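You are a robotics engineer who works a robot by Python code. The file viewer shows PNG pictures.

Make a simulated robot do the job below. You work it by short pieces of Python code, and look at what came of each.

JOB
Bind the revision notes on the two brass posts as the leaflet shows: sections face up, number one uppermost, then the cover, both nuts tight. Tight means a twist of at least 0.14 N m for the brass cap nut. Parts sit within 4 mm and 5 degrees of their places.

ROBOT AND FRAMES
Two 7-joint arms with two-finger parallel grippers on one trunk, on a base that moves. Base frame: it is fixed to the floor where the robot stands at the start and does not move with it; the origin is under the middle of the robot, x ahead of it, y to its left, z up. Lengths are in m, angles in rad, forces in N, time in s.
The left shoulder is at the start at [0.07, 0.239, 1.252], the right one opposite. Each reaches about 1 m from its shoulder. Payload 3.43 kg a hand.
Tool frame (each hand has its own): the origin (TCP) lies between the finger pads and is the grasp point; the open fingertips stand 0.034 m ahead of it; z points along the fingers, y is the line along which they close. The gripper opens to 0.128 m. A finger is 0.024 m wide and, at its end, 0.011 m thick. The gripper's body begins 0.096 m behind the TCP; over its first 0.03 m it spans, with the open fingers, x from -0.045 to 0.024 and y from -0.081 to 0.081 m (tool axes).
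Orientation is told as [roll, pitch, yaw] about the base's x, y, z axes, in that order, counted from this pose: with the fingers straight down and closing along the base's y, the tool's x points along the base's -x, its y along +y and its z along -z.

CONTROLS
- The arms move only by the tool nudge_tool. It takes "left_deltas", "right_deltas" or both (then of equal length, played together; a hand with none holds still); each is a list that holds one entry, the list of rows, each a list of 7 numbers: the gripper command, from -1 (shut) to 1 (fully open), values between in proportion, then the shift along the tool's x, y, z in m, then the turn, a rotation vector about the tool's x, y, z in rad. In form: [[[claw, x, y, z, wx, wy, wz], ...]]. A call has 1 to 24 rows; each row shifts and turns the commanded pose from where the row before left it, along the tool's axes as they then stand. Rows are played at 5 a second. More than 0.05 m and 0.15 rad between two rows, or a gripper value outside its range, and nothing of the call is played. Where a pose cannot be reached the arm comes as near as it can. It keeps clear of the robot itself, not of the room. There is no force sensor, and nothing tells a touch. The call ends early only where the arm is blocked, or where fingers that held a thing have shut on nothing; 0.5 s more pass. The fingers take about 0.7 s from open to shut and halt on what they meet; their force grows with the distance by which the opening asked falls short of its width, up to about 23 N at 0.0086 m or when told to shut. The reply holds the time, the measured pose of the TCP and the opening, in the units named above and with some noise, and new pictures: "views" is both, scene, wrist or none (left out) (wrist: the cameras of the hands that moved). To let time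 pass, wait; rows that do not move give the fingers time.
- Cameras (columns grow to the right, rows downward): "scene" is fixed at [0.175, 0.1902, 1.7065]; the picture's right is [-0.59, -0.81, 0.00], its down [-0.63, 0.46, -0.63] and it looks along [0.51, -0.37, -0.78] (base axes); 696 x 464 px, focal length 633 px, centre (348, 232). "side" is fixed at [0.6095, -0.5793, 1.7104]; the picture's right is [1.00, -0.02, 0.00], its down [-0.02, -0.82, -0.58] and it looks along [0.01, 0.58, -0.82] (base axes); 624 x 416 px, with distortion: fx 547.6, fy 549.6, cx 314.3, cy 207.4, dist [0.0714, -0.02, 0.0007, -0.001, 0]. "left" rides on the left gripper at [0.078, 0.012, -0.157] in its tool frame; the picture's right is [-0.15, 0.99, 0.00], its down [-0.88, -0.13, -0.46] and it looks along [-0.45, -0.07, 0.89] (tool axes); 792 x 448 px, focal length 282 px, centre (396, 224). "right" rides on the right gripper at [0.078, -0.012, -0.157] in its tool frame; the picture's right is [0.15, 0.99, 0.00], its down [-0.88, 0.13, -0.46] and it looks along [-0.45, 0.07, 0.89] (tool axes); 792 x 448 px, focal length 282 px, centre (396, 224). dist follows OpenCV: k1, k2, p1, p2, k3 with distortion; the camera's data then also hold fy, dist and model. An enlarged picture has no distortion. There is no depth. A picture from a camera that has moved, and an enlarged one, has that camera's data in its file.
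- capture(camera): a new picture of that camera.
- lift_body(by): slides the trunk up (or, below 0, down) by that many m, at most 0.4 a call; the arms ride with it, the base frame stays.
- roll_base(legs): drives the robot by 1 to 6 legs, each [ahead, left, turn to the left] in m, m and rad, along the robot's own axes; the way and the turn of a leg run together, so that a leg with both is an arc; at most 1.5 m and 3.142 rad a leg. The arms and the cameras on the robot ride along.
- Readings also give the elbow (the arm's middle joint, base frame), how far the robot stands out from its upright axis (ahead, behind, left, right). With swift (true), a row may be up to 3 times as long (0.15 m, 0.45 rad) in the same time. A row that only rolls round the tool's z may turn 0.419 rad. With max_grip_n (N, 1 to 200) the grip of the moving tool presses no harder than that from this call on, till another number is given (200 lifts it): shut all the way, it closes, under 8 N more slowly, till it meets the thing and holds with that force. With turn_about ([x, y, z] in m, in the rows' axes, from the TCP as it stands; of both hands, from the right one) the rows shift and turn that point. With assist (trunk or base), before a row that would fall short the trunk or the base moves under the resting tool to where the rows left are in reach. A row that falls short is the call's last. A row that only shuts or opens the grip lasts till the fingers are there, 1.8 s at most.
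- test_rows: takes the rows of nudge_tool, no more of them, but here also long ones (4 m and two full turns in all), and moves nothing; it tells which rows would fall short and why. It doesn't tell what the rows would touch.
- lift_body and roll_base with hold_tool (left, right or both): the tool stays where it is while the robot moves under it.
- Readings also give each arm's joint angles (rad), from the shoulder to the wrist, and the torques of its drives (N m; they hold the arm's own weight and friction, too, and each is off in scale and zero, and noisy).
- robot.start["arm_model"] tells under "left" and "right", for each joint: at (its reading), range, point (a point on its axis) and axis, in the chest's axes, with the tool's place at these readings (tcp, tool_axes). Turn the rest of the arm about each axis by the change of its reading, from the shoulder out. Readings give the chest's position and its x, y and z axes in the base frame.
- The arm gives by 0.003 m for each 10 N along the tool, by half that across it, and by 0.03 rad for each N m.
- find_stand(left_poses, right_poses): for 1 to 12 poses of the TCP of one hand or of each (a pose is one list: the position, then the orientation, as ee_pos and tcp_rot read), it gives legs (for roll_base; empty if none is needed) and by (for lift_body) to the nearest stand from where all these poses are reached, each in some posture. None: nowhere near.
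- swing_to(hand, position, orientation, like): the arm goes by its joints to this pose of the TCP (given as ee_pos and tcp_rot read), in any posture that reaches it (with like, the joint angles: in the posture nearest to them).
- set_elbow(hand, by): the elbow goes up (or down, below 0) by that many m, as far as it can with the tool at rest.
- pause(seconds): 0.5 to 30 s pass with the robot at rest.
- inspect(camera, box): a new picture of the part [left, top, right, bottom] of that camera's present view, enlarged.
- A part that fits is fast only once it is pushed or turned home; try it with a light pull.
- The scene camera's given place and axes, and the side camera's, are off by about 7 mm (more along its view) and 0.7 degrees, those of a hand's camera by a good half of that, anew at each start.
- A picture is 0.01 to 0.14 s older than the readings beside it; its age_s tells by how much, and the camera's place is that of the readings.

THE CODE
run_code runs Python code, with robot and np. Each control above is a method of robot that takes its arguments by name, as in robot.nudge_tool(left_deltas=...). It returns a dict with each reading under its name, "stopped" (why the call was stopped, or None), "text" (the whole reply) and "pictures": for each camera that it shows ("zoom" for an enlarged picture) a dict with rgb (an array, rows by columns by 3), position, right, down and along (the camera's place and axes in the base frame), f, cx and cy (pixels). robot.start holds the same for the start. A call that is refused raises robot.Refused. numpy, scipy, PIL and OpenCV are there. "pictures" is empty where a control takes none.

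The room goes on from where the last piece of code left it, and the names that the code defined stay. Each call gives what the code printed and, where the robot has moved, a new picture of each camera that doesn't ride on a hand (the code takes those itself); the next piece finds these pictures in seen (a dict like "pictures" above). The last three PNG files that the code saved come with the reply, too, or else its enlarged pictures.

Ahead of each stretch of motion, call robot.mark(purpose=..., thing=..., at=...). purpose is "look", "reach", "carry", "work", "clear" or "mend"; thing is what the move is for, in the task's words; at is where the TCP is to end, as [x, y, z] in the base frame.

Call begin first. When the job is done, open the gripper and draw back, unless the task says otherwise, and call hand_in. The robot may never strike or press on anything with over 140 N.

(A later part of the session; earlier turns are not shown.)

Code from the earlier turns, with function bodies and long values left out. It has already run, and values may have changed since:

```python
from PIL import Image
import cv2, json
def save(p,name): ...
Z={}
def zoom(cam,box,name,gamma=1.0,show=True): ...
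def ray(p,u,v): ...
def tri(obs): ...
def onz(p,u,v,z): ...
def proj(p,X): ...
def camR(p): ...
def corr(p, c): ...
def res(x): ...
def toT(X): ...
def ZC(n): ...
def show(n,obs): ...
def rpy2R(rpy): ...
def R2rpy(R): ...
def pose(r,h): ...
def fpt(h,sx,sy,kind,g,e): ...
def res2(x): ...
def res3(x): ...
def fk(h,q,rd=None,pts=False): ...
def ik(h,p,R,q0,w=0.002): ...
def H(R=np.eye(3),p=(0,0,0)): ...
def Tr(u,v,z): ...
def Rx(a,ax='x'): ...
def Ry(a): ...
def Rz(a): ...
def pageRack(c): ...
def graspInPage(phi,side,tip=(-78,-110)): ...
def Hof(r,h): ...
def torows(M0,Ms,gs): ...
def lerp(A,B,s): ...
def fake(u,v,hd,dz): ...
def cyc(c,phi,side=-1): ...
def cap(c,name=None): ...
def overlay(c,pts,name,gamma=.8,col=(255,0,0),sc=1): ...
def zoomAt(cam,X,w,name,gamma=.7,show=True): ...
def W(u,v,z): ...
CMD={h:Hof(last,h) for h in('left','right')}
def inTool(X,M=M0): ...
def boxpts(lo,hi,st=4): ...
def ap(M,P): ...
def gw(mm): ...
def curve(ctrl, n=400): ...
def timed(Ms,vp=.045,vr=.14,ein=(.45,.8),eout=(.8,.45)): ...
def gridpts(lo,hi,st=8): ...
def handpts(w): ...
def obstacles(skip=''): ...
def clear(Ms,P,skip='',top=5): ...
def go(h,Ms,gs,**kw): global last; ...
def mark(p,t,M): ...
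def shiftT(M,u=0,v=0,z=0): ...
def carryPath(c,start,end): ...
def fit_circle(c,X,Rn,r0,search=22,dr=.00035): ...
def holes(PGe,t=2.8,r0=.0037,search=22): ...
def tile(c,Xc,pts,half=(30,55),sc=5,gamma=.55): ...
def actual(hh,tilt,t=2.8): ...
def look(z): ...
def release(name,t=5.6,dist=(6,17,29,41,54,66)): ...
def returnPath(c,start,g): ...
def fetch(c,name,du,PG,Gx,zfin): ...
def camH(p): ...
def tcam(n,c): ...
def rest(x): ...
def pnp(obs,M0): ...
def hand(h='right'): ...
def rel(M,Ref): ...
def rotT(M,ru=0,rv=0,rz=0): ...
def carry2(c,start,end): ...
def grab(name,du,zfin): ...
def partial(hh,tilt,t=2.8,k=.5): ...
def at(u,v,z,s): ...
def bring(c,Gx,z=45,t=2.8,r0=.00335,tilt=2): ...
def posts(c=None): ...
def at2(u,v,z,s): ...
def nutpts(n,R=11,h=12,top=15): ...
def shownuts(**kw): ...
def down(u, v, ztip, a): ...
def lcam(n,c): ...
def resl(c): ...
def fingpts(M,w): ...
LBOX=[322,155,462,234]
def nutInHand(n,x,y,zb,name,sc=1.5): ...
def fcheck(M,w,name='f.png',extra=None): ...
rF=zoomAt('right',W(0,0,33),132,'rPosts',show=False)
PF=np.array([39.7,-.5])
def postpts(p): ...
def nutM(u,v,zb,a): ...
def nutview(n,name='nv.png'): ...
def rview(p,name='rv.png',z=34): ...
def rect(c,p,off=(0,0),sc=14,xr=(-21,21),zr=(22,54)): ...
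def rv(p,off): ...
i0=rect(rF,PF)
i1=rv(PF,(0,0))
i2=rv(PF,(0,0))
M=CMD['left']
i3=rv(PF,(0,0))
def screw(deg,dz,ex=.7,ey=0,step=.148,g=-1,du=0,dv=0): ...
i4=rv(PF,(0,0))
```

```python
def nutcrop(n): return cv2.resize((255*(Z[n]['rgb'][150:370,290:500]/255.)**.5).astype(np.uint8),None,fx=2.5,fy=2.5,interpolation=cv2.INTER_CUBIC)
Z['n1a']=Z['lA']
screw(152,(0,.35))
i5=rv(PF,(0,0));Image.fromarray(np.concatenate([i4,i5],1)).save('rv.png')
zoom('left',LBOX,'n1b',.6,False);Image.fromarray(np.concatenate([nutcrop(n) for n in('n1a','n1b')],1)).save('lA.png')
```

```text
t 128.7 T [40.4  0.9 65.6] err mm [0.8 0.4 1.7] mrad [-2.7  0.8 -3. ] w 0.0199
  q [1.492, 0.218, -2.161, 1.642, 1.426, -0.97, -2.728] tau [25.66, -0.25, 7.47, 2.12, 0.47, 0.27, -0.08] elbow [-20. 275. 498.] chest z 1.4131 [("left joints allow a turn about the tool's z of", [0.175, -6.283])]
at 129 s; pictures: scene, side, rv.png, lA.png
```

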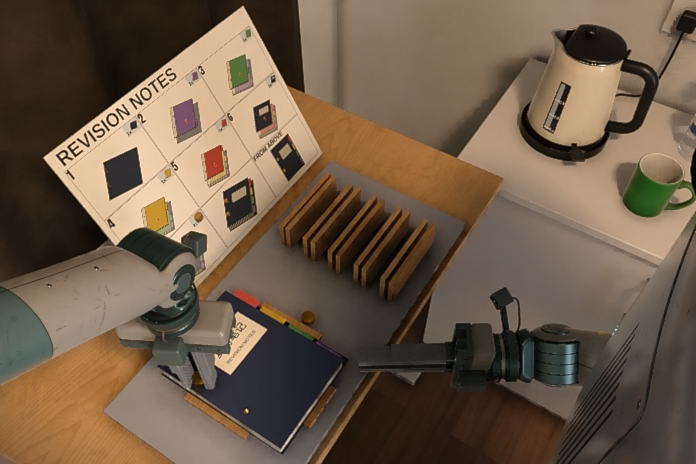

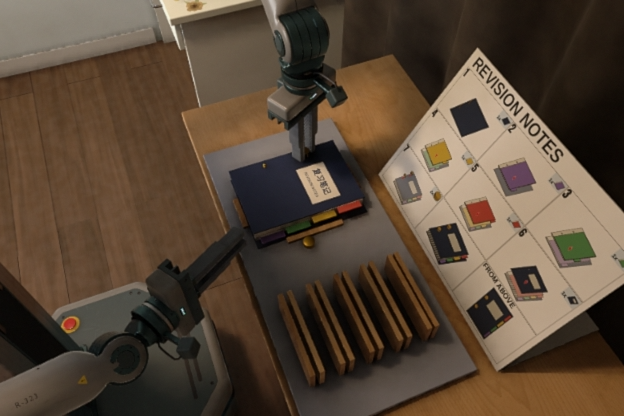

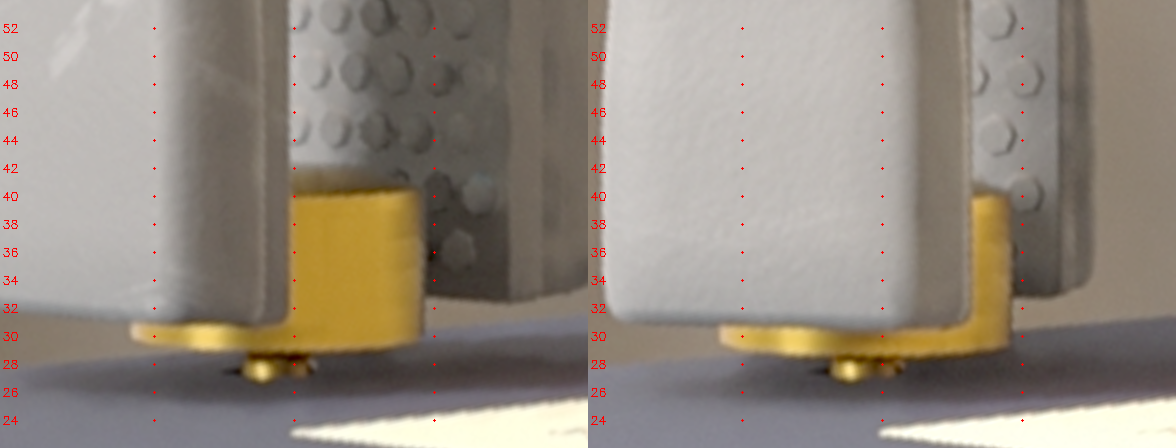

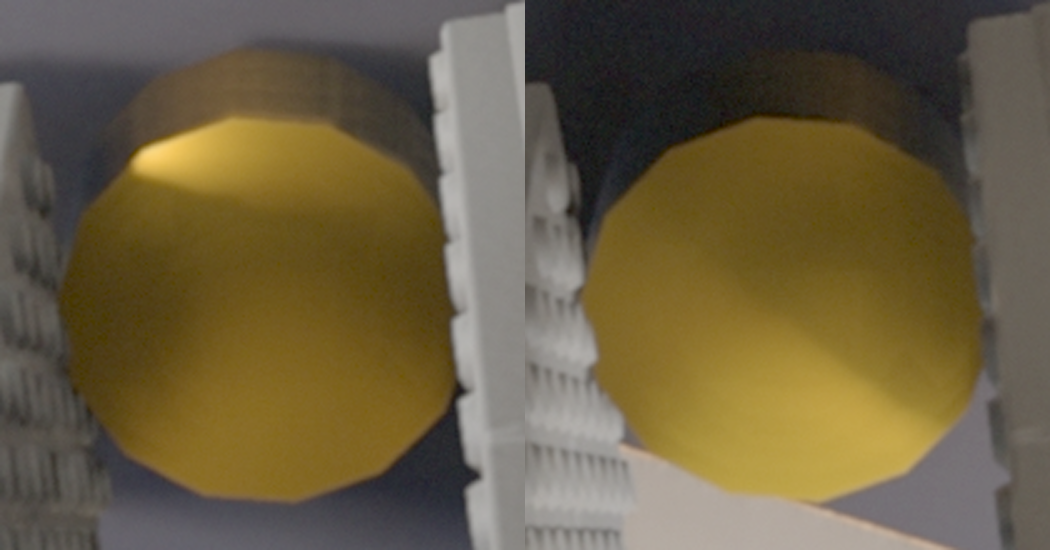

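```python
STEP=360/14
def rollrows(M,deg,step=.41,ein=(.5,),eout=(.5,)):
    tot=abs(np.radians(deg));n=max(0,int(np.ceil(tot/step-sum(ein)-sum(eout))));w=np.r_[ein,np.ones(n),eout];t=np.cumsum(w)/w.sum()
    return [M@Rz(deg*x) for x in t]
M=shiftT(CMD['left']@Tr(.7,0,0),0,0,1.0)
go('left',[M]+rollrows(M,-12*STEP,ein=(.3,.7)),gw(31))
i6=rv(PF,(0,0));Image.fromarray(np.concatenate([i5,i6],1)).save('rv.png')
zoom('left',LBOX,'lA',.6,False);nutInHand('lA',0,0,36.8,'lA',1.5)
```

```text
t 132.5 T [39.2  0.3 64.9] err mm [-0.8  0.4  0. ] mrad [2.2 0.1 0.6] w 0.0312
  q [1.14, 0.33, -1.634, 1.637, 1.147, -1.405, 2.524] tau [25.92, 1.18, 9.45, 4.14, 0.04, 0.04, -0.06] elbow [-61. 315. 374.] chest z 1.4123 [("left joints allow a turn about the tool's z of", [5.585, -0.524])]
at 133 s; pictures: scene, side, rv.png, lA.png
```

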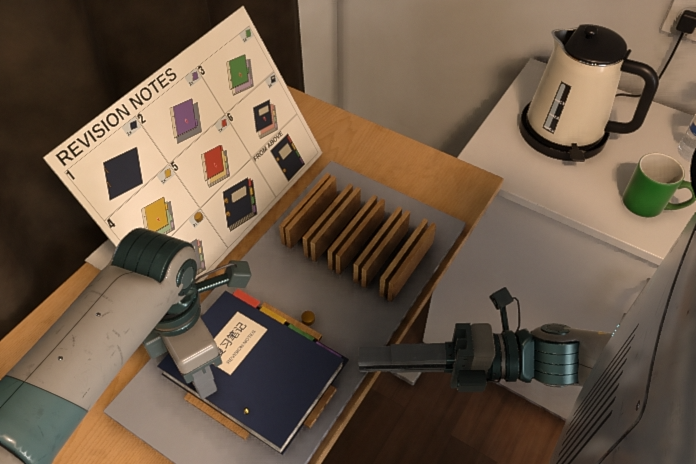

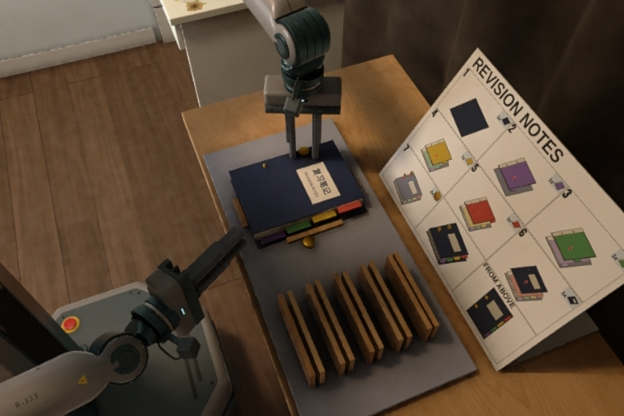

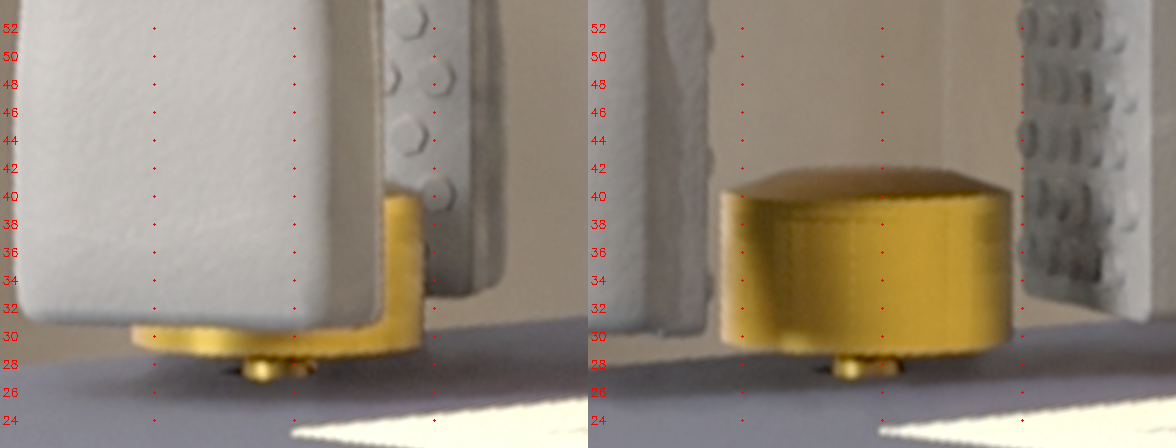

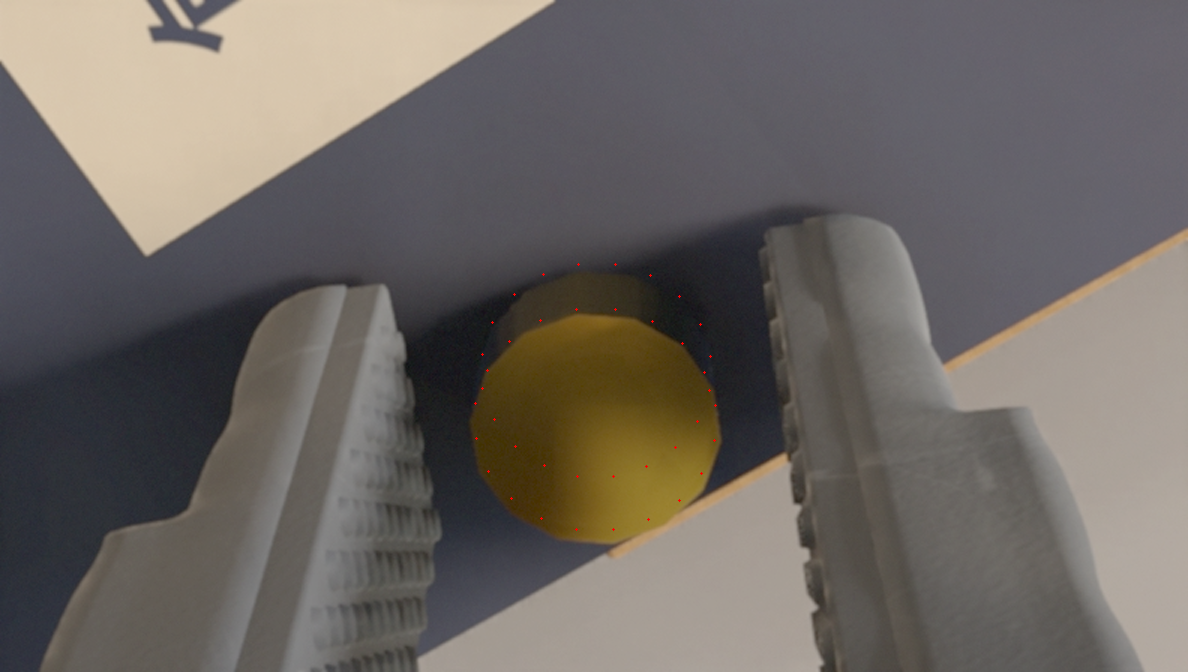

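```python
M=shiftT(CMD['left']@Tr(-.5,0,0),0,0,.4)
go('left',[M,M],[gw(26),-1]);zoom('left',LBOX,'n1c',.6,False)
M=shiftT(M,0,0,-.6)@Rz(8)
go('left',[M]+rollrows(M,142,step=.3),-1)
i7=rv(PF,(0,0));Image.fromarray(np.concatenate([i6,i7],1)).save('rv.png')
zoom('left',LBOX,'n1d',.6,False);Image.fromarray(np.concatenate([nutcrop(n) for n in('n1c','n1d')],1)).save('lA.png')
```

```text
t 133.9 T [39.3  0.7 65.2] err mm [-0.8  0.4 -0.1] mrad [0.8 1.8 0.6] w 0.0201
  q [1.14, 0.33, -1.634, 1.637, 1.148, -1.405, 2.522] tau [26.4, 2.03, 9.43, 3.11, -0.18, -0.17, -0.04] elbow [-59. 317. 369.] chest z 1.4123 [("left joints allow a turn about the tool's z of", [5.585, -0.524])]
t 137.3 T [40.6  1.1 66.1] err mm [0.5 0.7 1.4] mrad [-1.2  1.9 -1.4] w 0.0199
  q [1.353, 0.288, -1.944, 1.642, 1.309, -1.162, -0.003] tau [28.61, -0.46, 10.36, 3.94, 0.56, 0.03, -0.03] elbow [-30. 304. 447.] chest z 1.4124 [("left joints allow a turn about the tool's z of", [2.967, -3.142])]
at 137 s; pictures: scene, side, rv.png, lA.png
```

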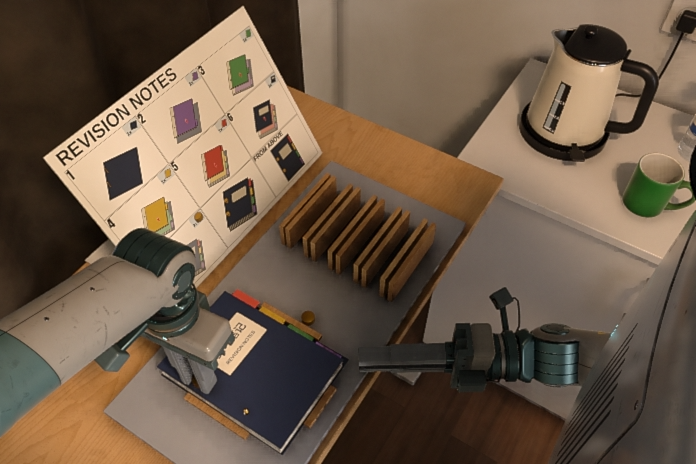

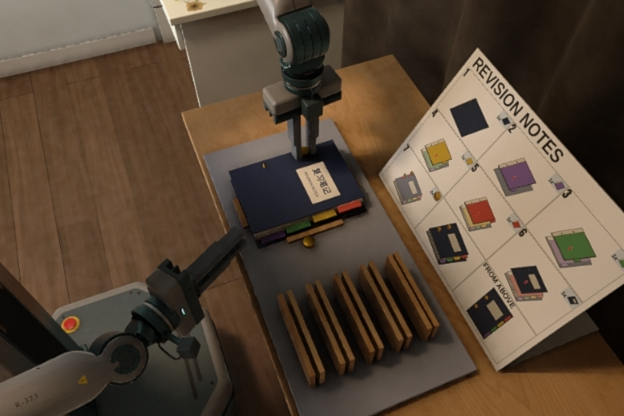

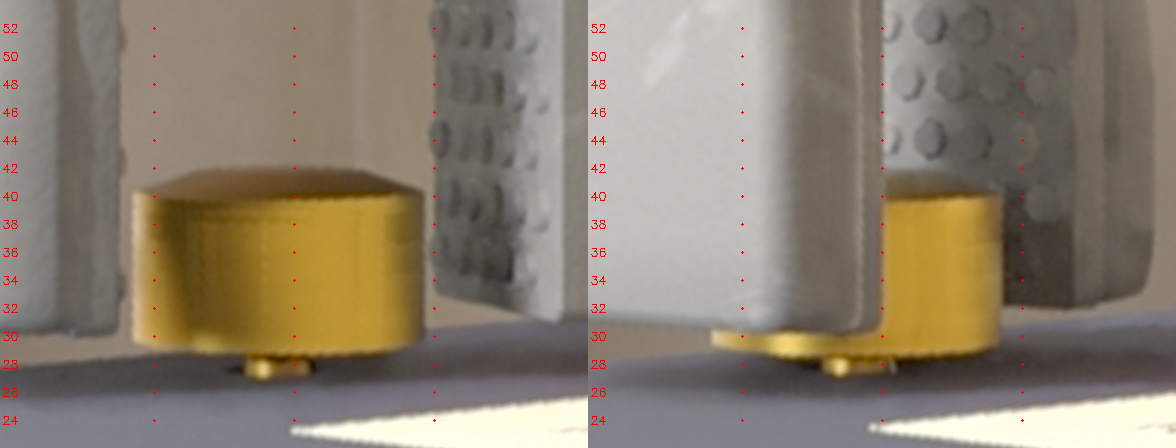

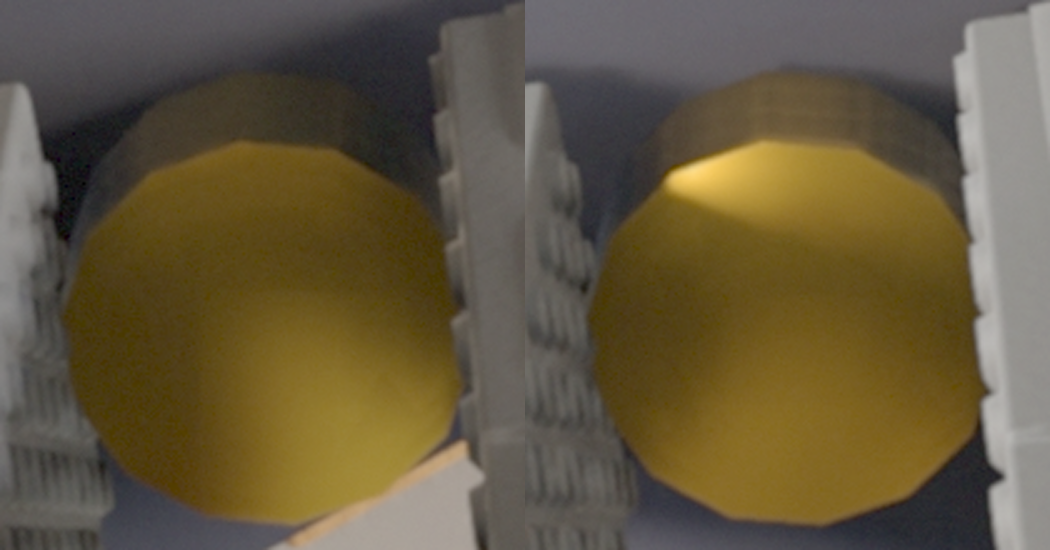

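```python
M=shiftT(CMD['left'],0,-.4,-.7)@Rz(8)
go('left',[M]+rollrows(M,152,step=.3),-1)
i8=rv(PF,(0,0));Image.fromarray(np.concatenate([i7,i8],1)).save('rv.png')
zoom('left',LBOX,'n1e',.6,False);Image.fromarray(np.concatenate([nutcrop(n) for n in('n1d','n1e')],1)).save('lA.png')
```

```text
t 140.1 T [39.8  0.9 65.5] err mm [-0.3  0.9  1.5] mrad [ 2.2 -0.  -1.1] w 0.0199
  q [1.489, 0.215, -2.159, 1.641, 1.422, -0.977, -2.749] tau [28.0, 0.37, 9.03, 1.77, 0.49, 0.03, -0.1] elbow [-17. 273. 498.] chest z 1.4131 [("left joints allow a turn about the tool's z of", [0.175, -5.934])]
at 140 s; pictures: scene, side, rv.png, lA.png
```

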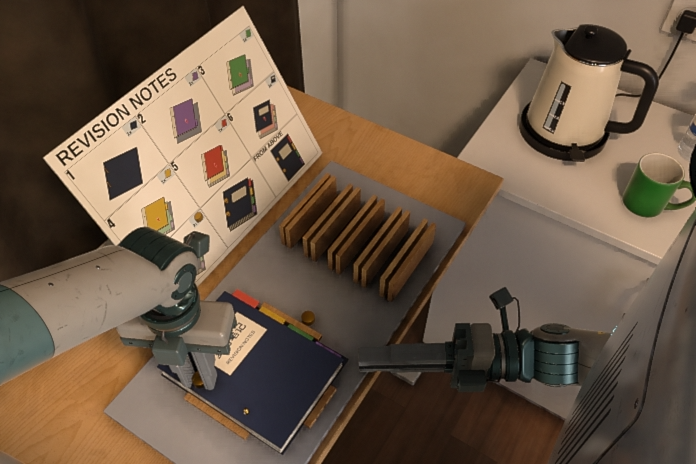

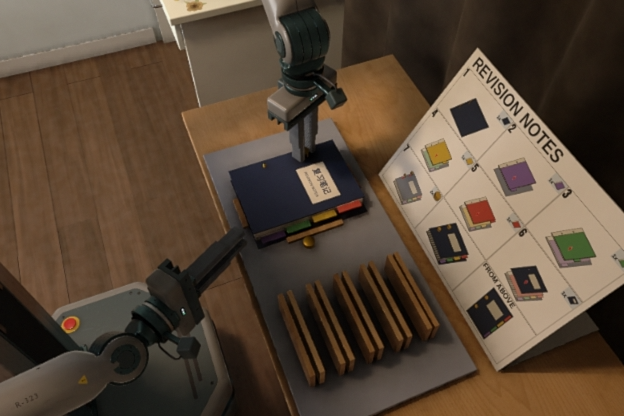

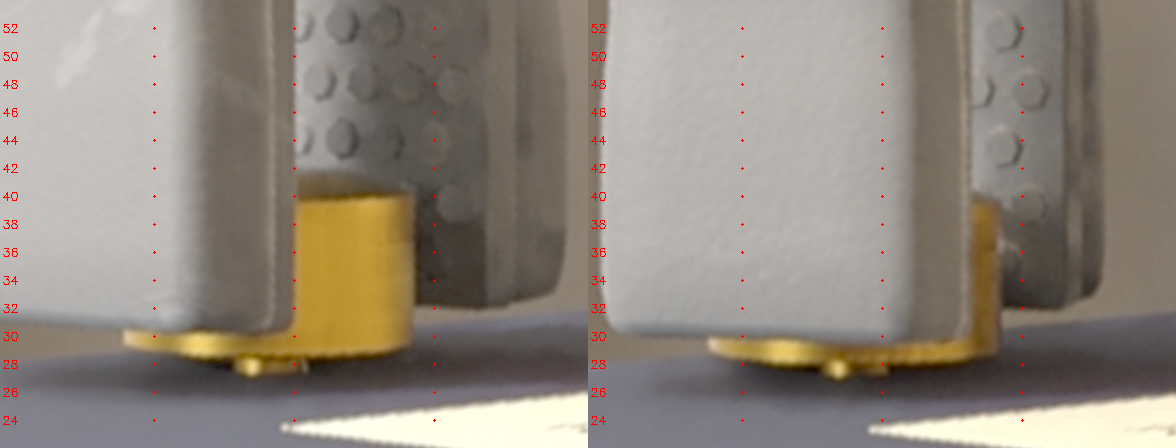

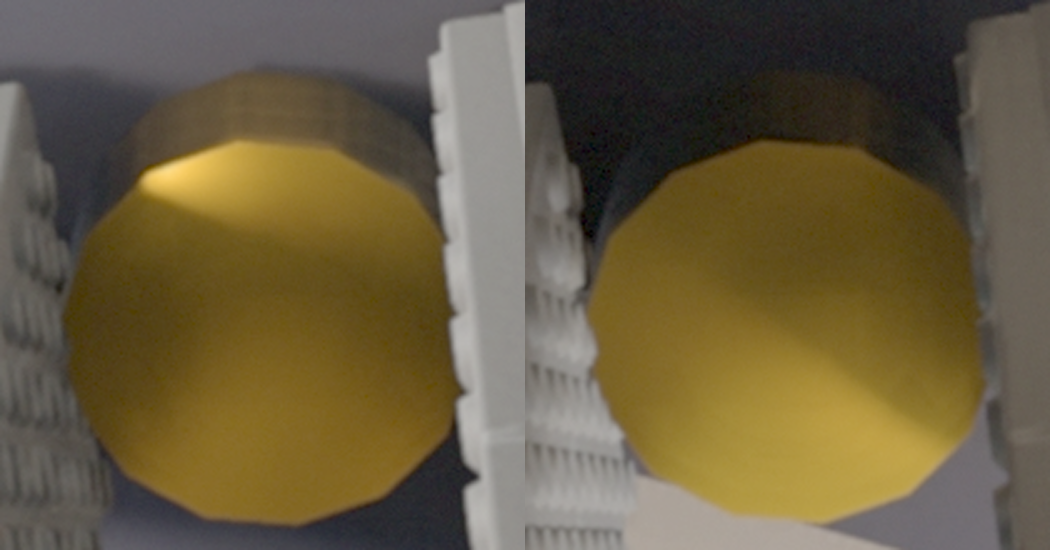

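```python
def regrip(n=12,up=.9,du=0,dv=0):
    M=shiftT(CMD['left'],du,dv,up);rr=rollrows(M,-n*STEP,ein=(.3,.7),eout=(.6,.2))
    go('left',[M]+rr+[rr[-1]]*2,[gw(31)]*(len(rr)+1)+[gw(26),-1]);zoom('left',LBOX,'na',.6,False)
def turn(deg,dz,p,step=.3):
    global iPrev
    M=shiftT(CMD['left'],0,0,-dz)@Rz(min(8,deg/2))
    go('left',[M]+rollrows(M,deg-min(8,deg/2),step=step),-1)
    i=rv(p,(0,0));Image.fromarray(np.concatenate([iPrev,i],1)).save('rv.png');iPrev=i
    zoom('left',LBOX,'nb',.6,False);Image.fromarray(np.concatenate([nutcrop(n) for n in('na','nb')],1)).save('lA.png');Z['na']=Z['nb']
iPrev=i8
regrip(dv=-.3)
turn(160,.6,PF)
```

```text
t 145.9 T [38.6  0.2 67. ] err mm [-1.5  0.5  2.1] mrad [ 6.8 -2.   5.5] w 0.0198
  q [1.154, 0.326, -1.653, 1.641, 1.15, -1.398, 2.515] tau [24.98, 1.36, 8.88, 3.07, 0.02, 0.09, -0.11] elbow [-56. 319. 378.] chest z 1.4123 [("left joints allow a turn about the tool's z of", [5.585, -0.524])]
t 148.6 T [40.   2.4 66.8] err mm [-0.1  2.8  2.5] mrad [ 1.  -0.1  1.1] w 0.0198
  q [1.367, 0.283, -1.965, 1.641, 1.319, -1.145, -0.197] tau [25.09, -0.77, 7.99, 1.99, 0.14, 0.6, -0.06] elbow [-30. 299. 452.] chest z 1.4121 [("left joints allow a turn about the tool's z of", [2.793, -3.316])]
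at 149 s; pictures: scene, side, rv.png, lA.png
```

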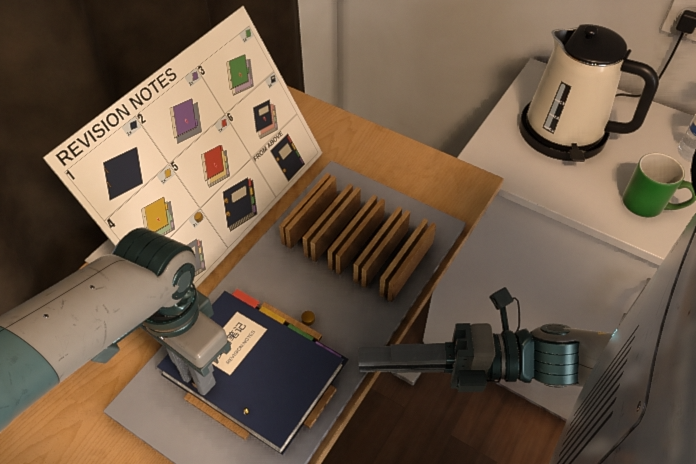

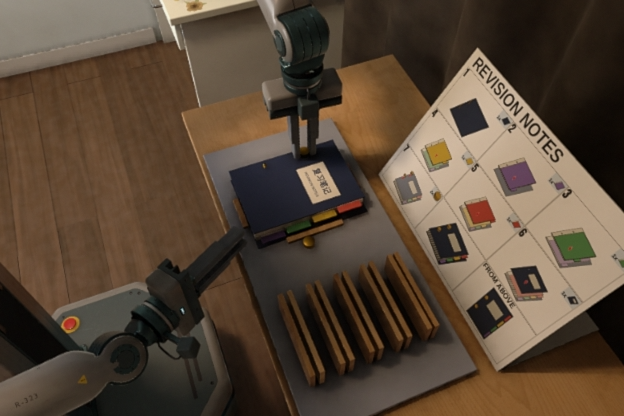

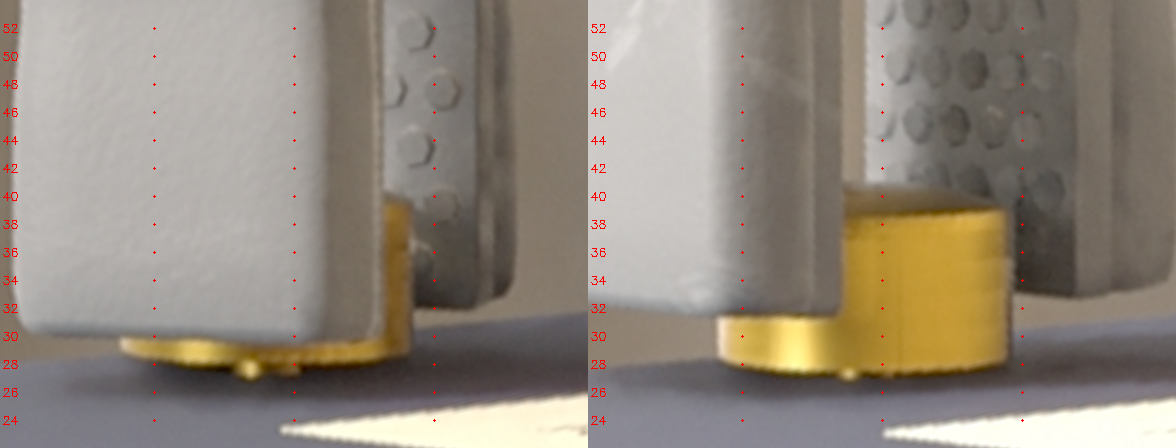

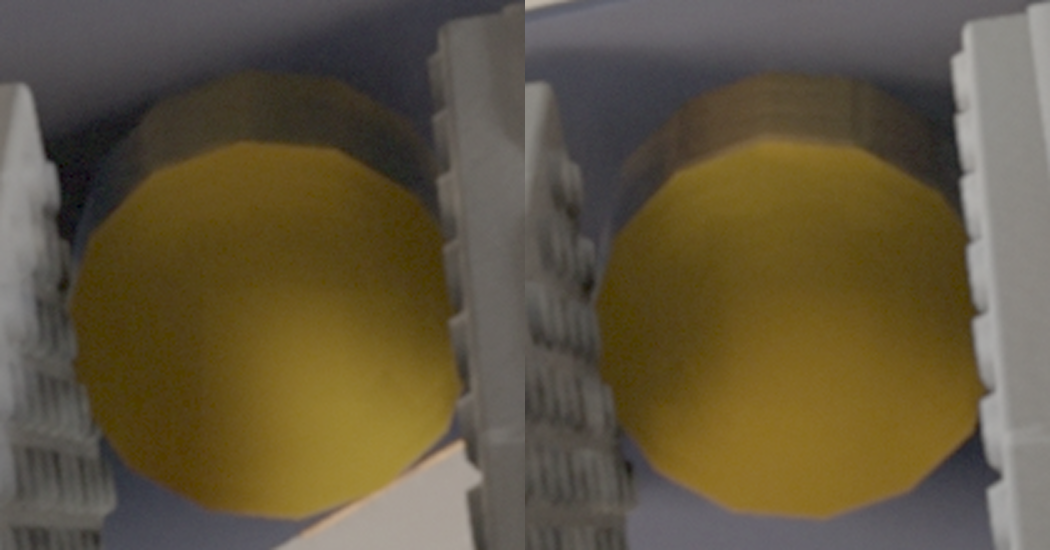

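```python
turn(148,.2,PF)
```

```text
t 151.5 T [39.9 -0.1 65.8] err mm [-0.3  0.2  1.7] mrad [ 1.8 -5.8 -4. ] w 0.0197
  q [1.499, 0.209, -2.169, 1.642, 1.426, -0.969, -2.737] tau [25.4, -0.01, 7.01, 2.39, 0.71, -0.06, -0.09] elbow [-15. 272. 499.] chest z 1.4126 [("left joints allow a turn about the tool's z of", [0.175, -5.934])]
at 151 s; pictures: scene, side, rv.png, lA.png
```

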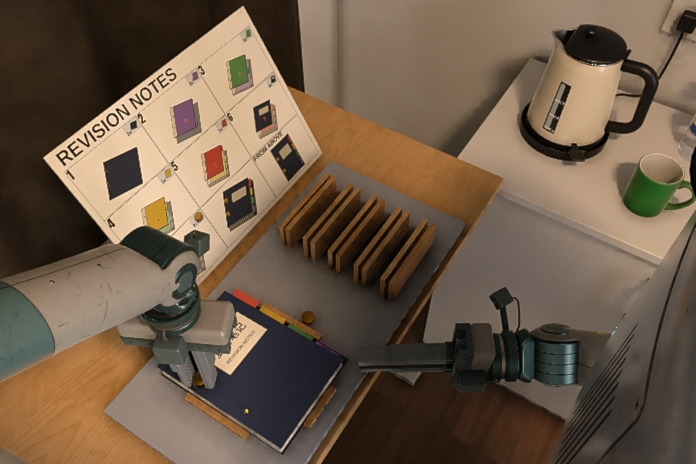

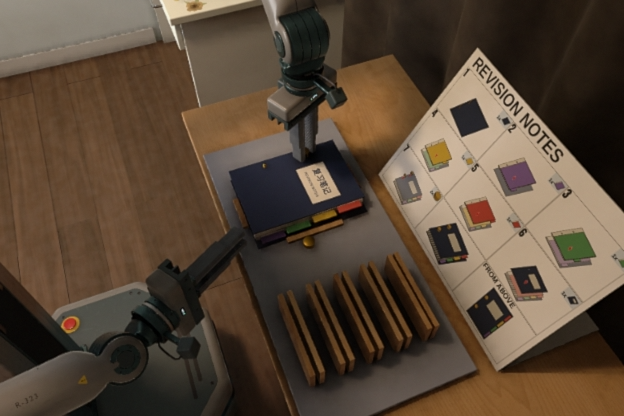

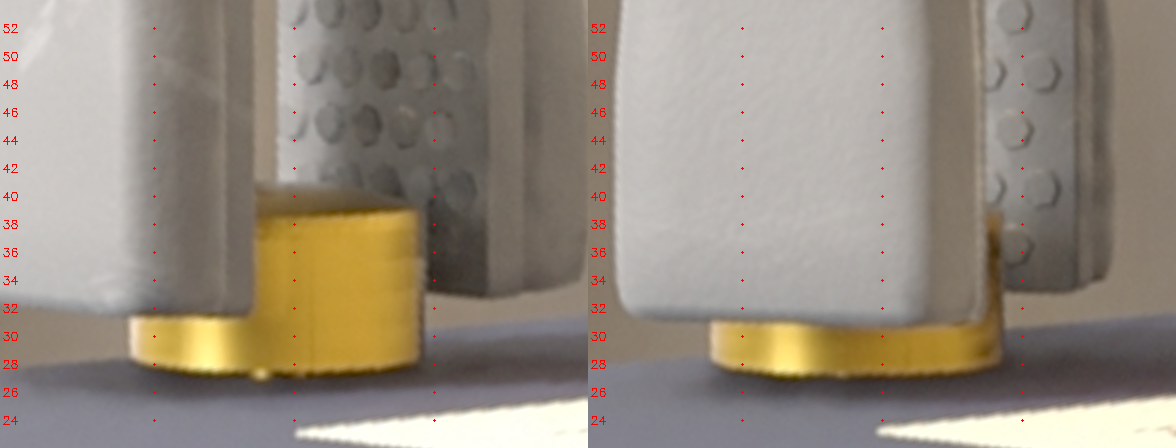

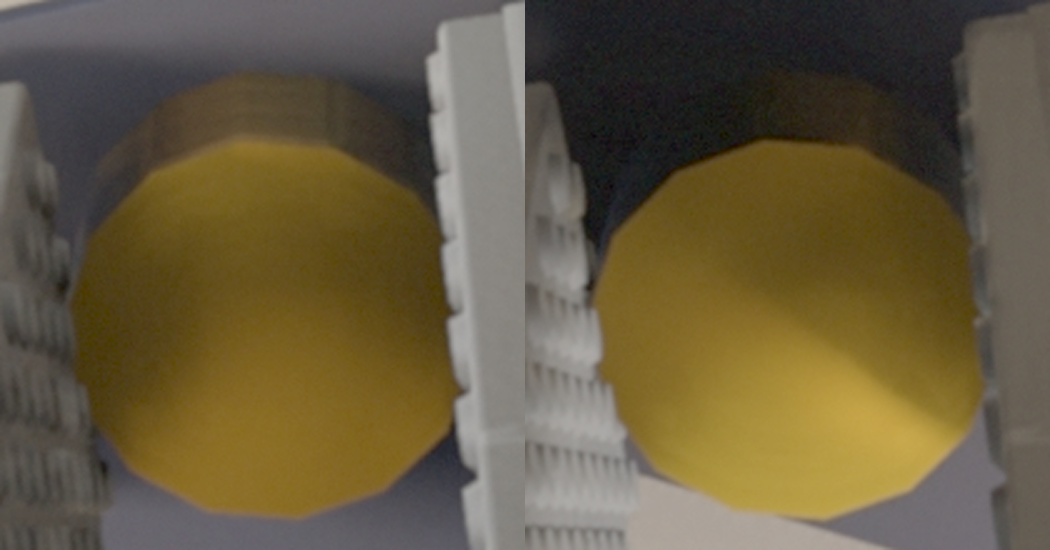

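```python
regrip(up=-.7,dv=-.3)
turn(135,.3,PF)
```

```text
t 156.0 T [40.3  1.2 65.7] err mm [0.1 1.9 2.3] mrad [2.9 6.4 2.6] w 0.0197
  q [1.154, 0.328, -1.656, 1.632, 1.159, -1.388, 2.513] tau [27.26, -0.19, 9.74, 3.79, -0.12, 0.44, -0.1] elbow [-59. 314. 378.] chest z 1.412 [("left joints allow a turn about the tool's z of", [5.585, -0.524])]
t 158.6 T [40.2  1.4 65.4] err mm [0.1 2.  2.3] mrad [ 6.4 -2.9 -1.3] w 0.0197
  q [1.346, 0.284, -1.939, 1.637, 1.3, -1.171, 0.244] tau [27.32, -1.22, 9.7, 2.48, 0.18, 0.65, -0.09] elbow [-34. 301. 442.] chest z 1.4116 [("left joints allow a turn about the tool's z of", [3.316, -3.491])]
at 159 s; pictures: scene, side, rv.png, lA.png
```

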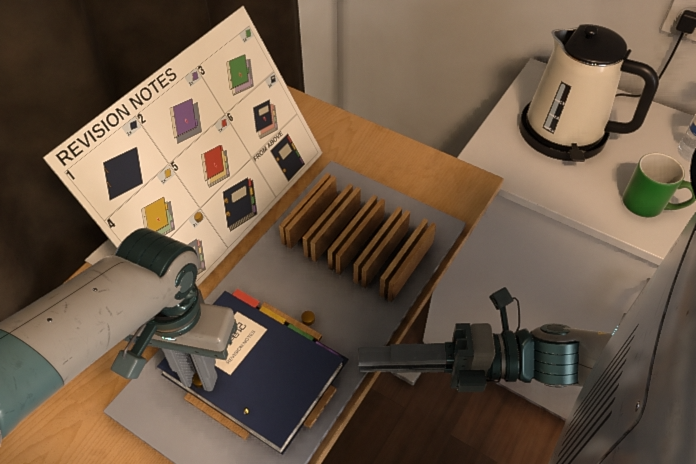

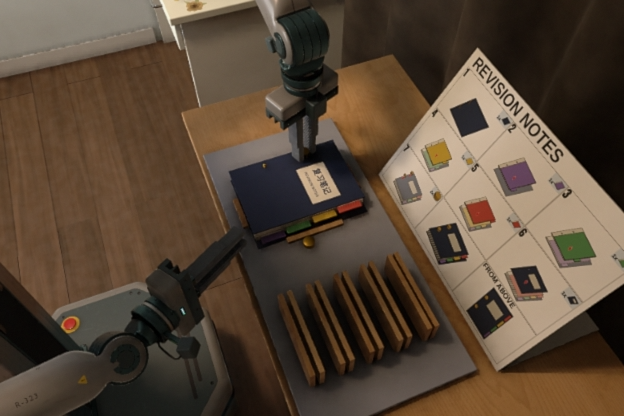

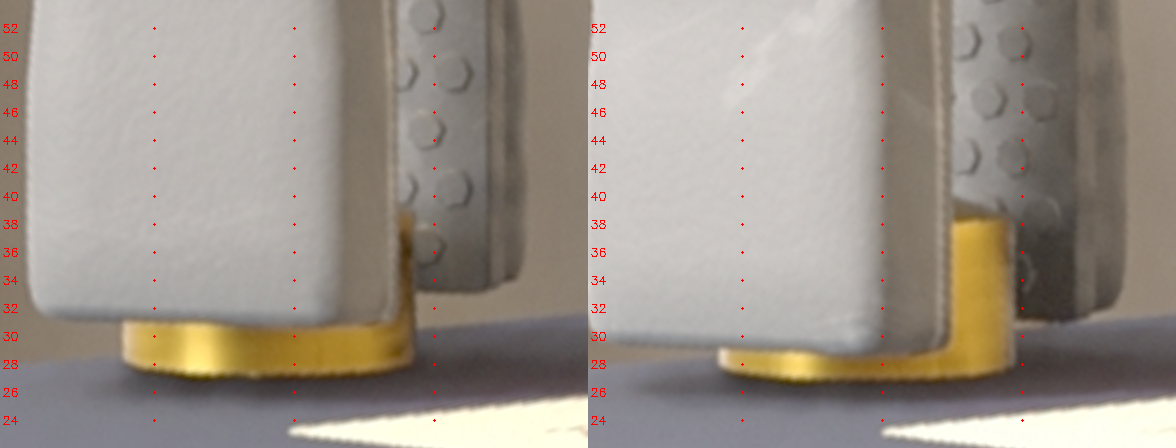

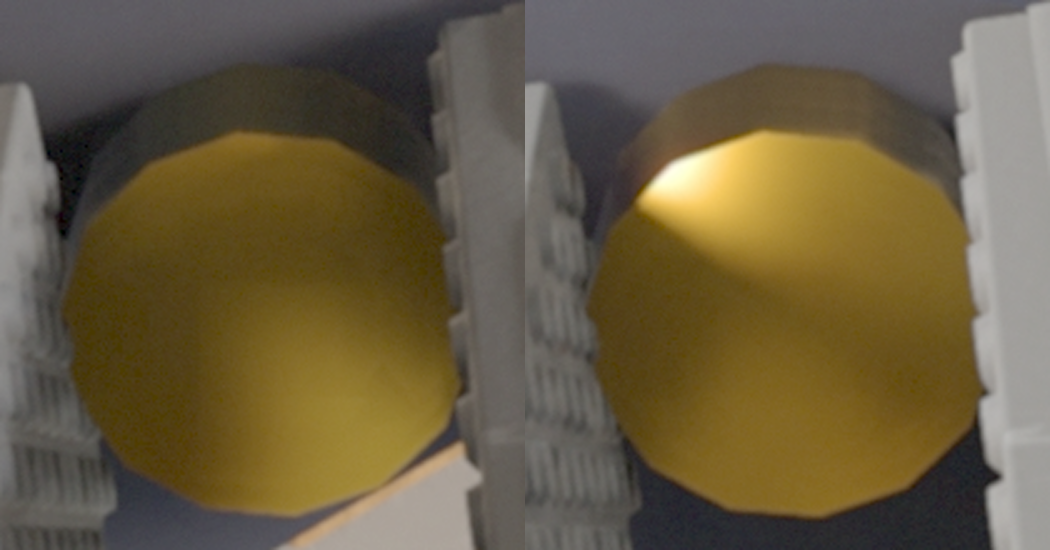

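```python
turn(85,0,PF,step=.25)
```

```text
t 160.8 T [40.6  1.2 65.2] err mm [0.5 1.9 2.1] mrad [ 3.5 -2.7 -5.7] w 0.0197
  q [1.426, 0.25, -2.063, 1.637, 1.365, -1.063, -1.215] tau [26.83, -1.86, 9.59, 2.55, 0.5, 0.84, -0.12] elbow [-24. 287. 473.] chest z 1.4121 [("left joints allow a turn about the tool's z of", [1.745, -4.363])]
at 161 s; pictures: scene, side, rv.png, lA.png
```

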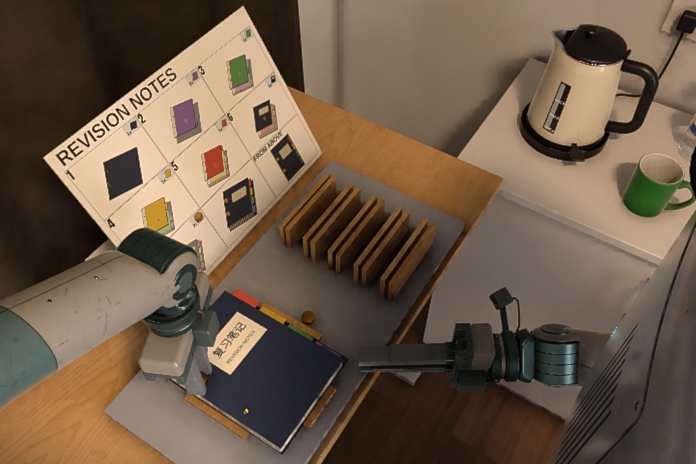

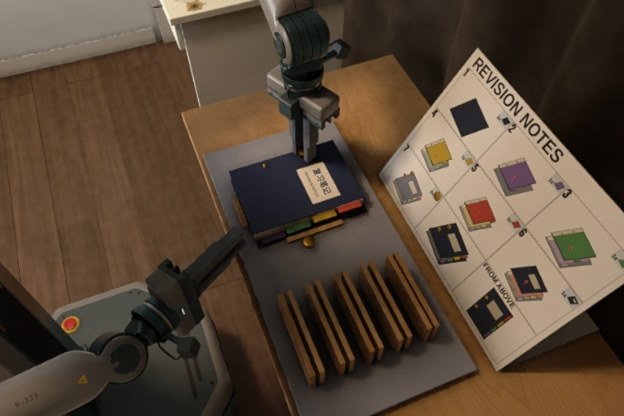

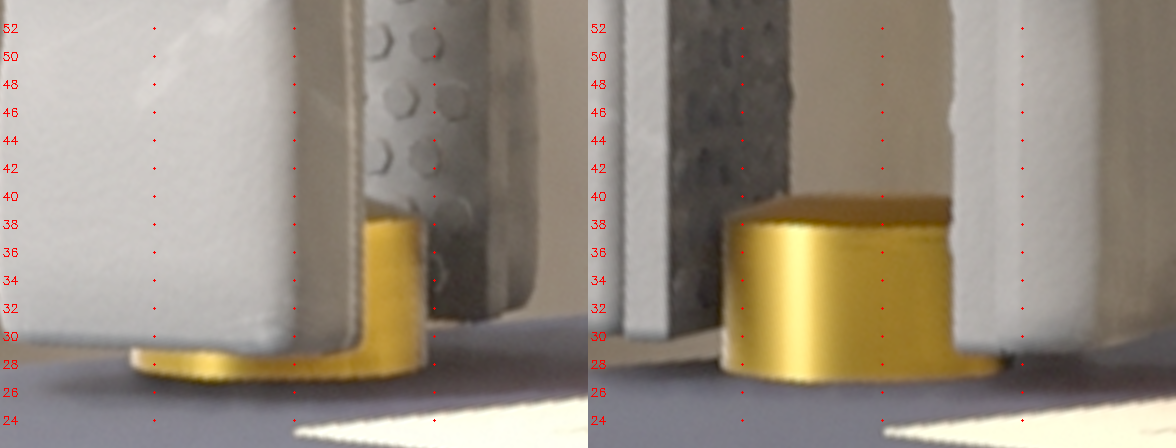

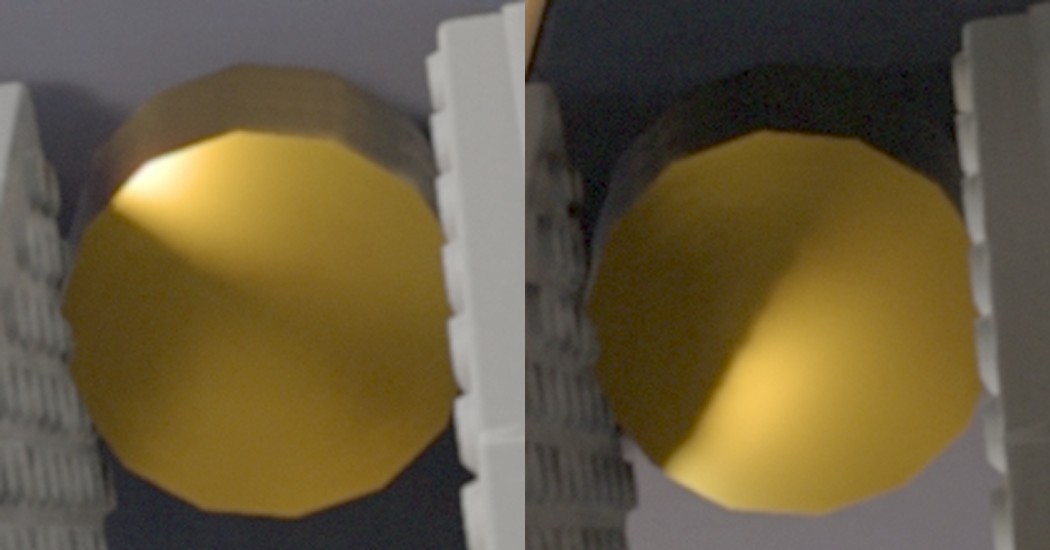

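```python
turn(88,0,PF,step=.25)
```

```text
t 163.0 T [39.4  0.6 63.9] err mm [-0.7  1.3  0.8] mrad [-2.6 -3.6  2. ] w 0.0197
  q [1.489, 0.216, -2.161, 1.641, 1.419, -0.97, -2.724] tau [27.27, -0.28, 8.41, 1.98, 0.35, 0.26, -0.12] elbow [-18. 271. 496.] chest z 1.4118 [("left joints allow a turn about the tool's z of", [0.175, -6.283])]
at 163 s; pictures: scene, side, rv.png, lA.png
```

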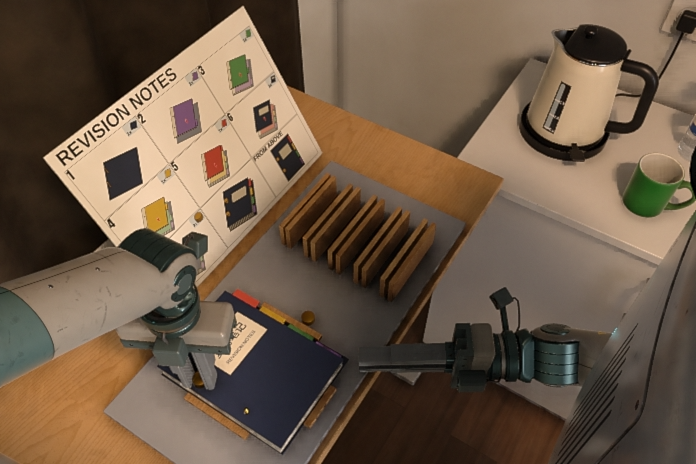

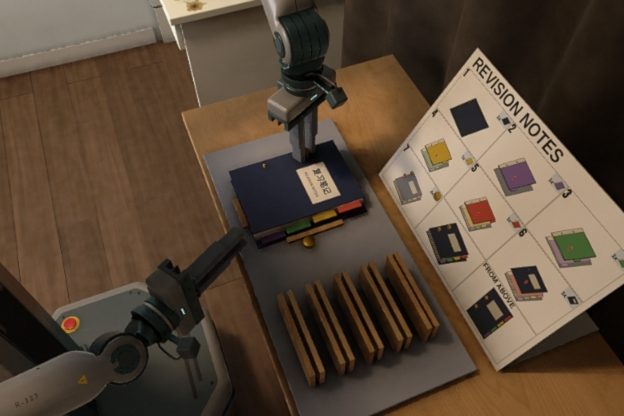

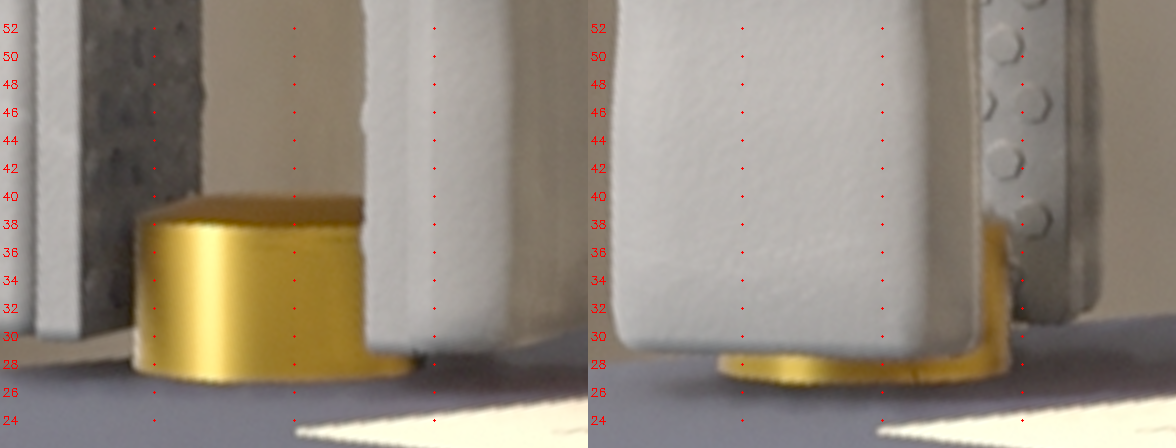

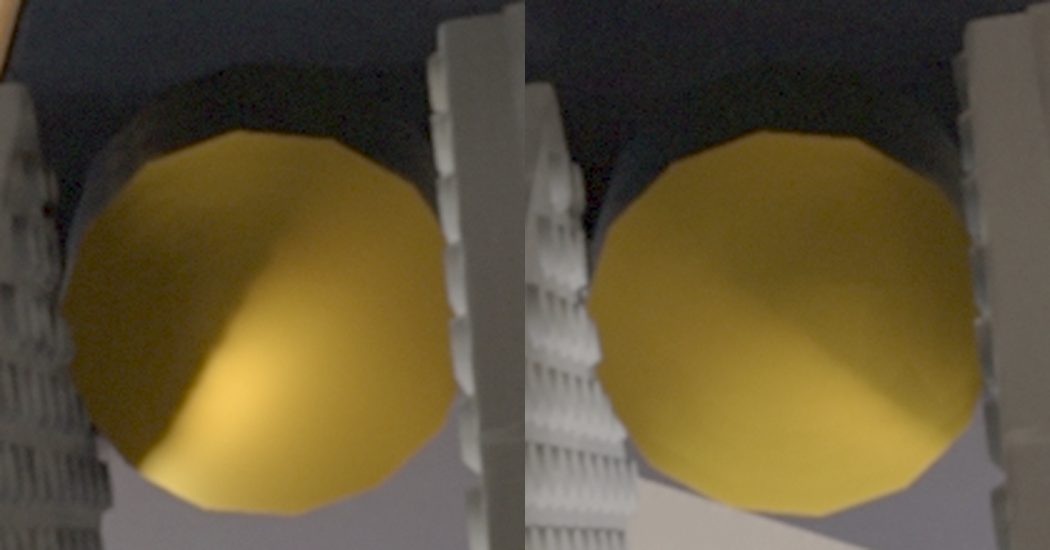

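```python
regrip(up=.8)
turn(70,.2,PF,step=.22)
```

```text
t 167.9 T [39.   0.4 64.2] err mm [-1.1  1.1  0.3] mrad [-1.   2.6  1.6] w 0.02
  q [1.161, 0.328, -1.67, 1.634, 1.161, -1.374, 2.529] tau [26.15, -1.18, 9.84, 4.49, 0.18, 0.55, -0.04] elbow [-58. 317. 381.] chest z 1.4133 [("left joints allow a turn about the tool's z of", [5.585, -0.524])]
t 170.4 T [39.   0.5 64.1] err mm [-1.1  1.2  0.4] mrad [1.3 3.9 3.3] w 0.02
  q [1.265, 0.311, -1.819, 1.637, 1.243, -1.264, 1.358] tau [28.53, 0.5, 10.71, 4.11, 0.26, 0.02, -0.05] elbow [-47. 310. 414.] chest z 1.4115 [("left joints allow a turn about the tool's z of", [4.363, -1.745])]
at 170 s; pictures: scene, side, rv.png, lA.png
```

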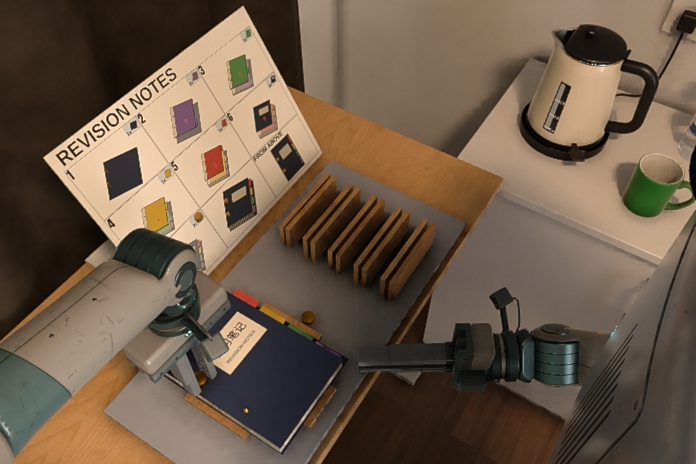

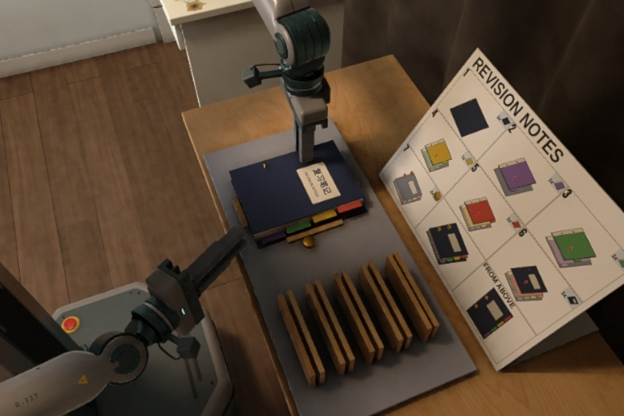

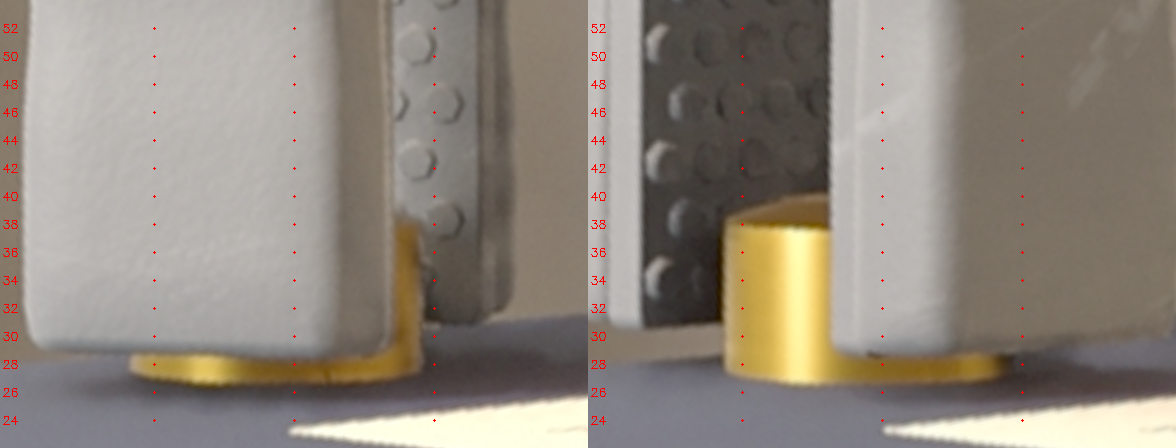

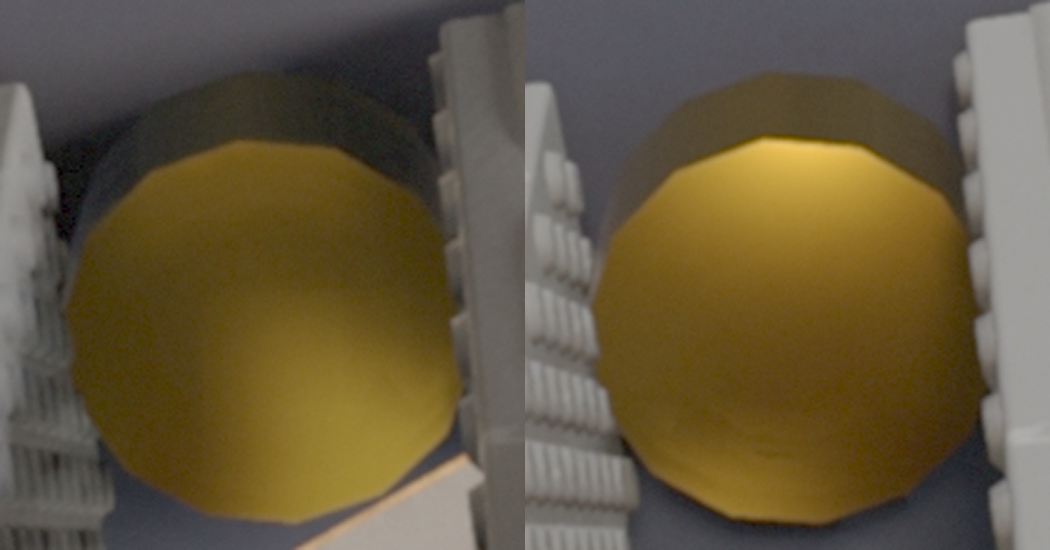

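```python
turn(95,.3,PF,step=.25)
```

```text
t 172.8 T [39.6  0.9 64.3] err mm [-0.5  1.5  0.9] mrad [ 0.5 -3.1  2.4] w 0.0201
  q [1.375, 0.276, -1.984, 1.641, 1.319, -1.126, -0.255] tau [27.81, -0.68, 11.06, 3.93, 0.55, 0.55, -0.15] elbow [-29. 299. 455.] chest z 1.4125 [("left joints allow a turn about the tool's z of", [2.793, -4.014])]
at 173 s; pictures: scene, side, rv.png, lA.png
```

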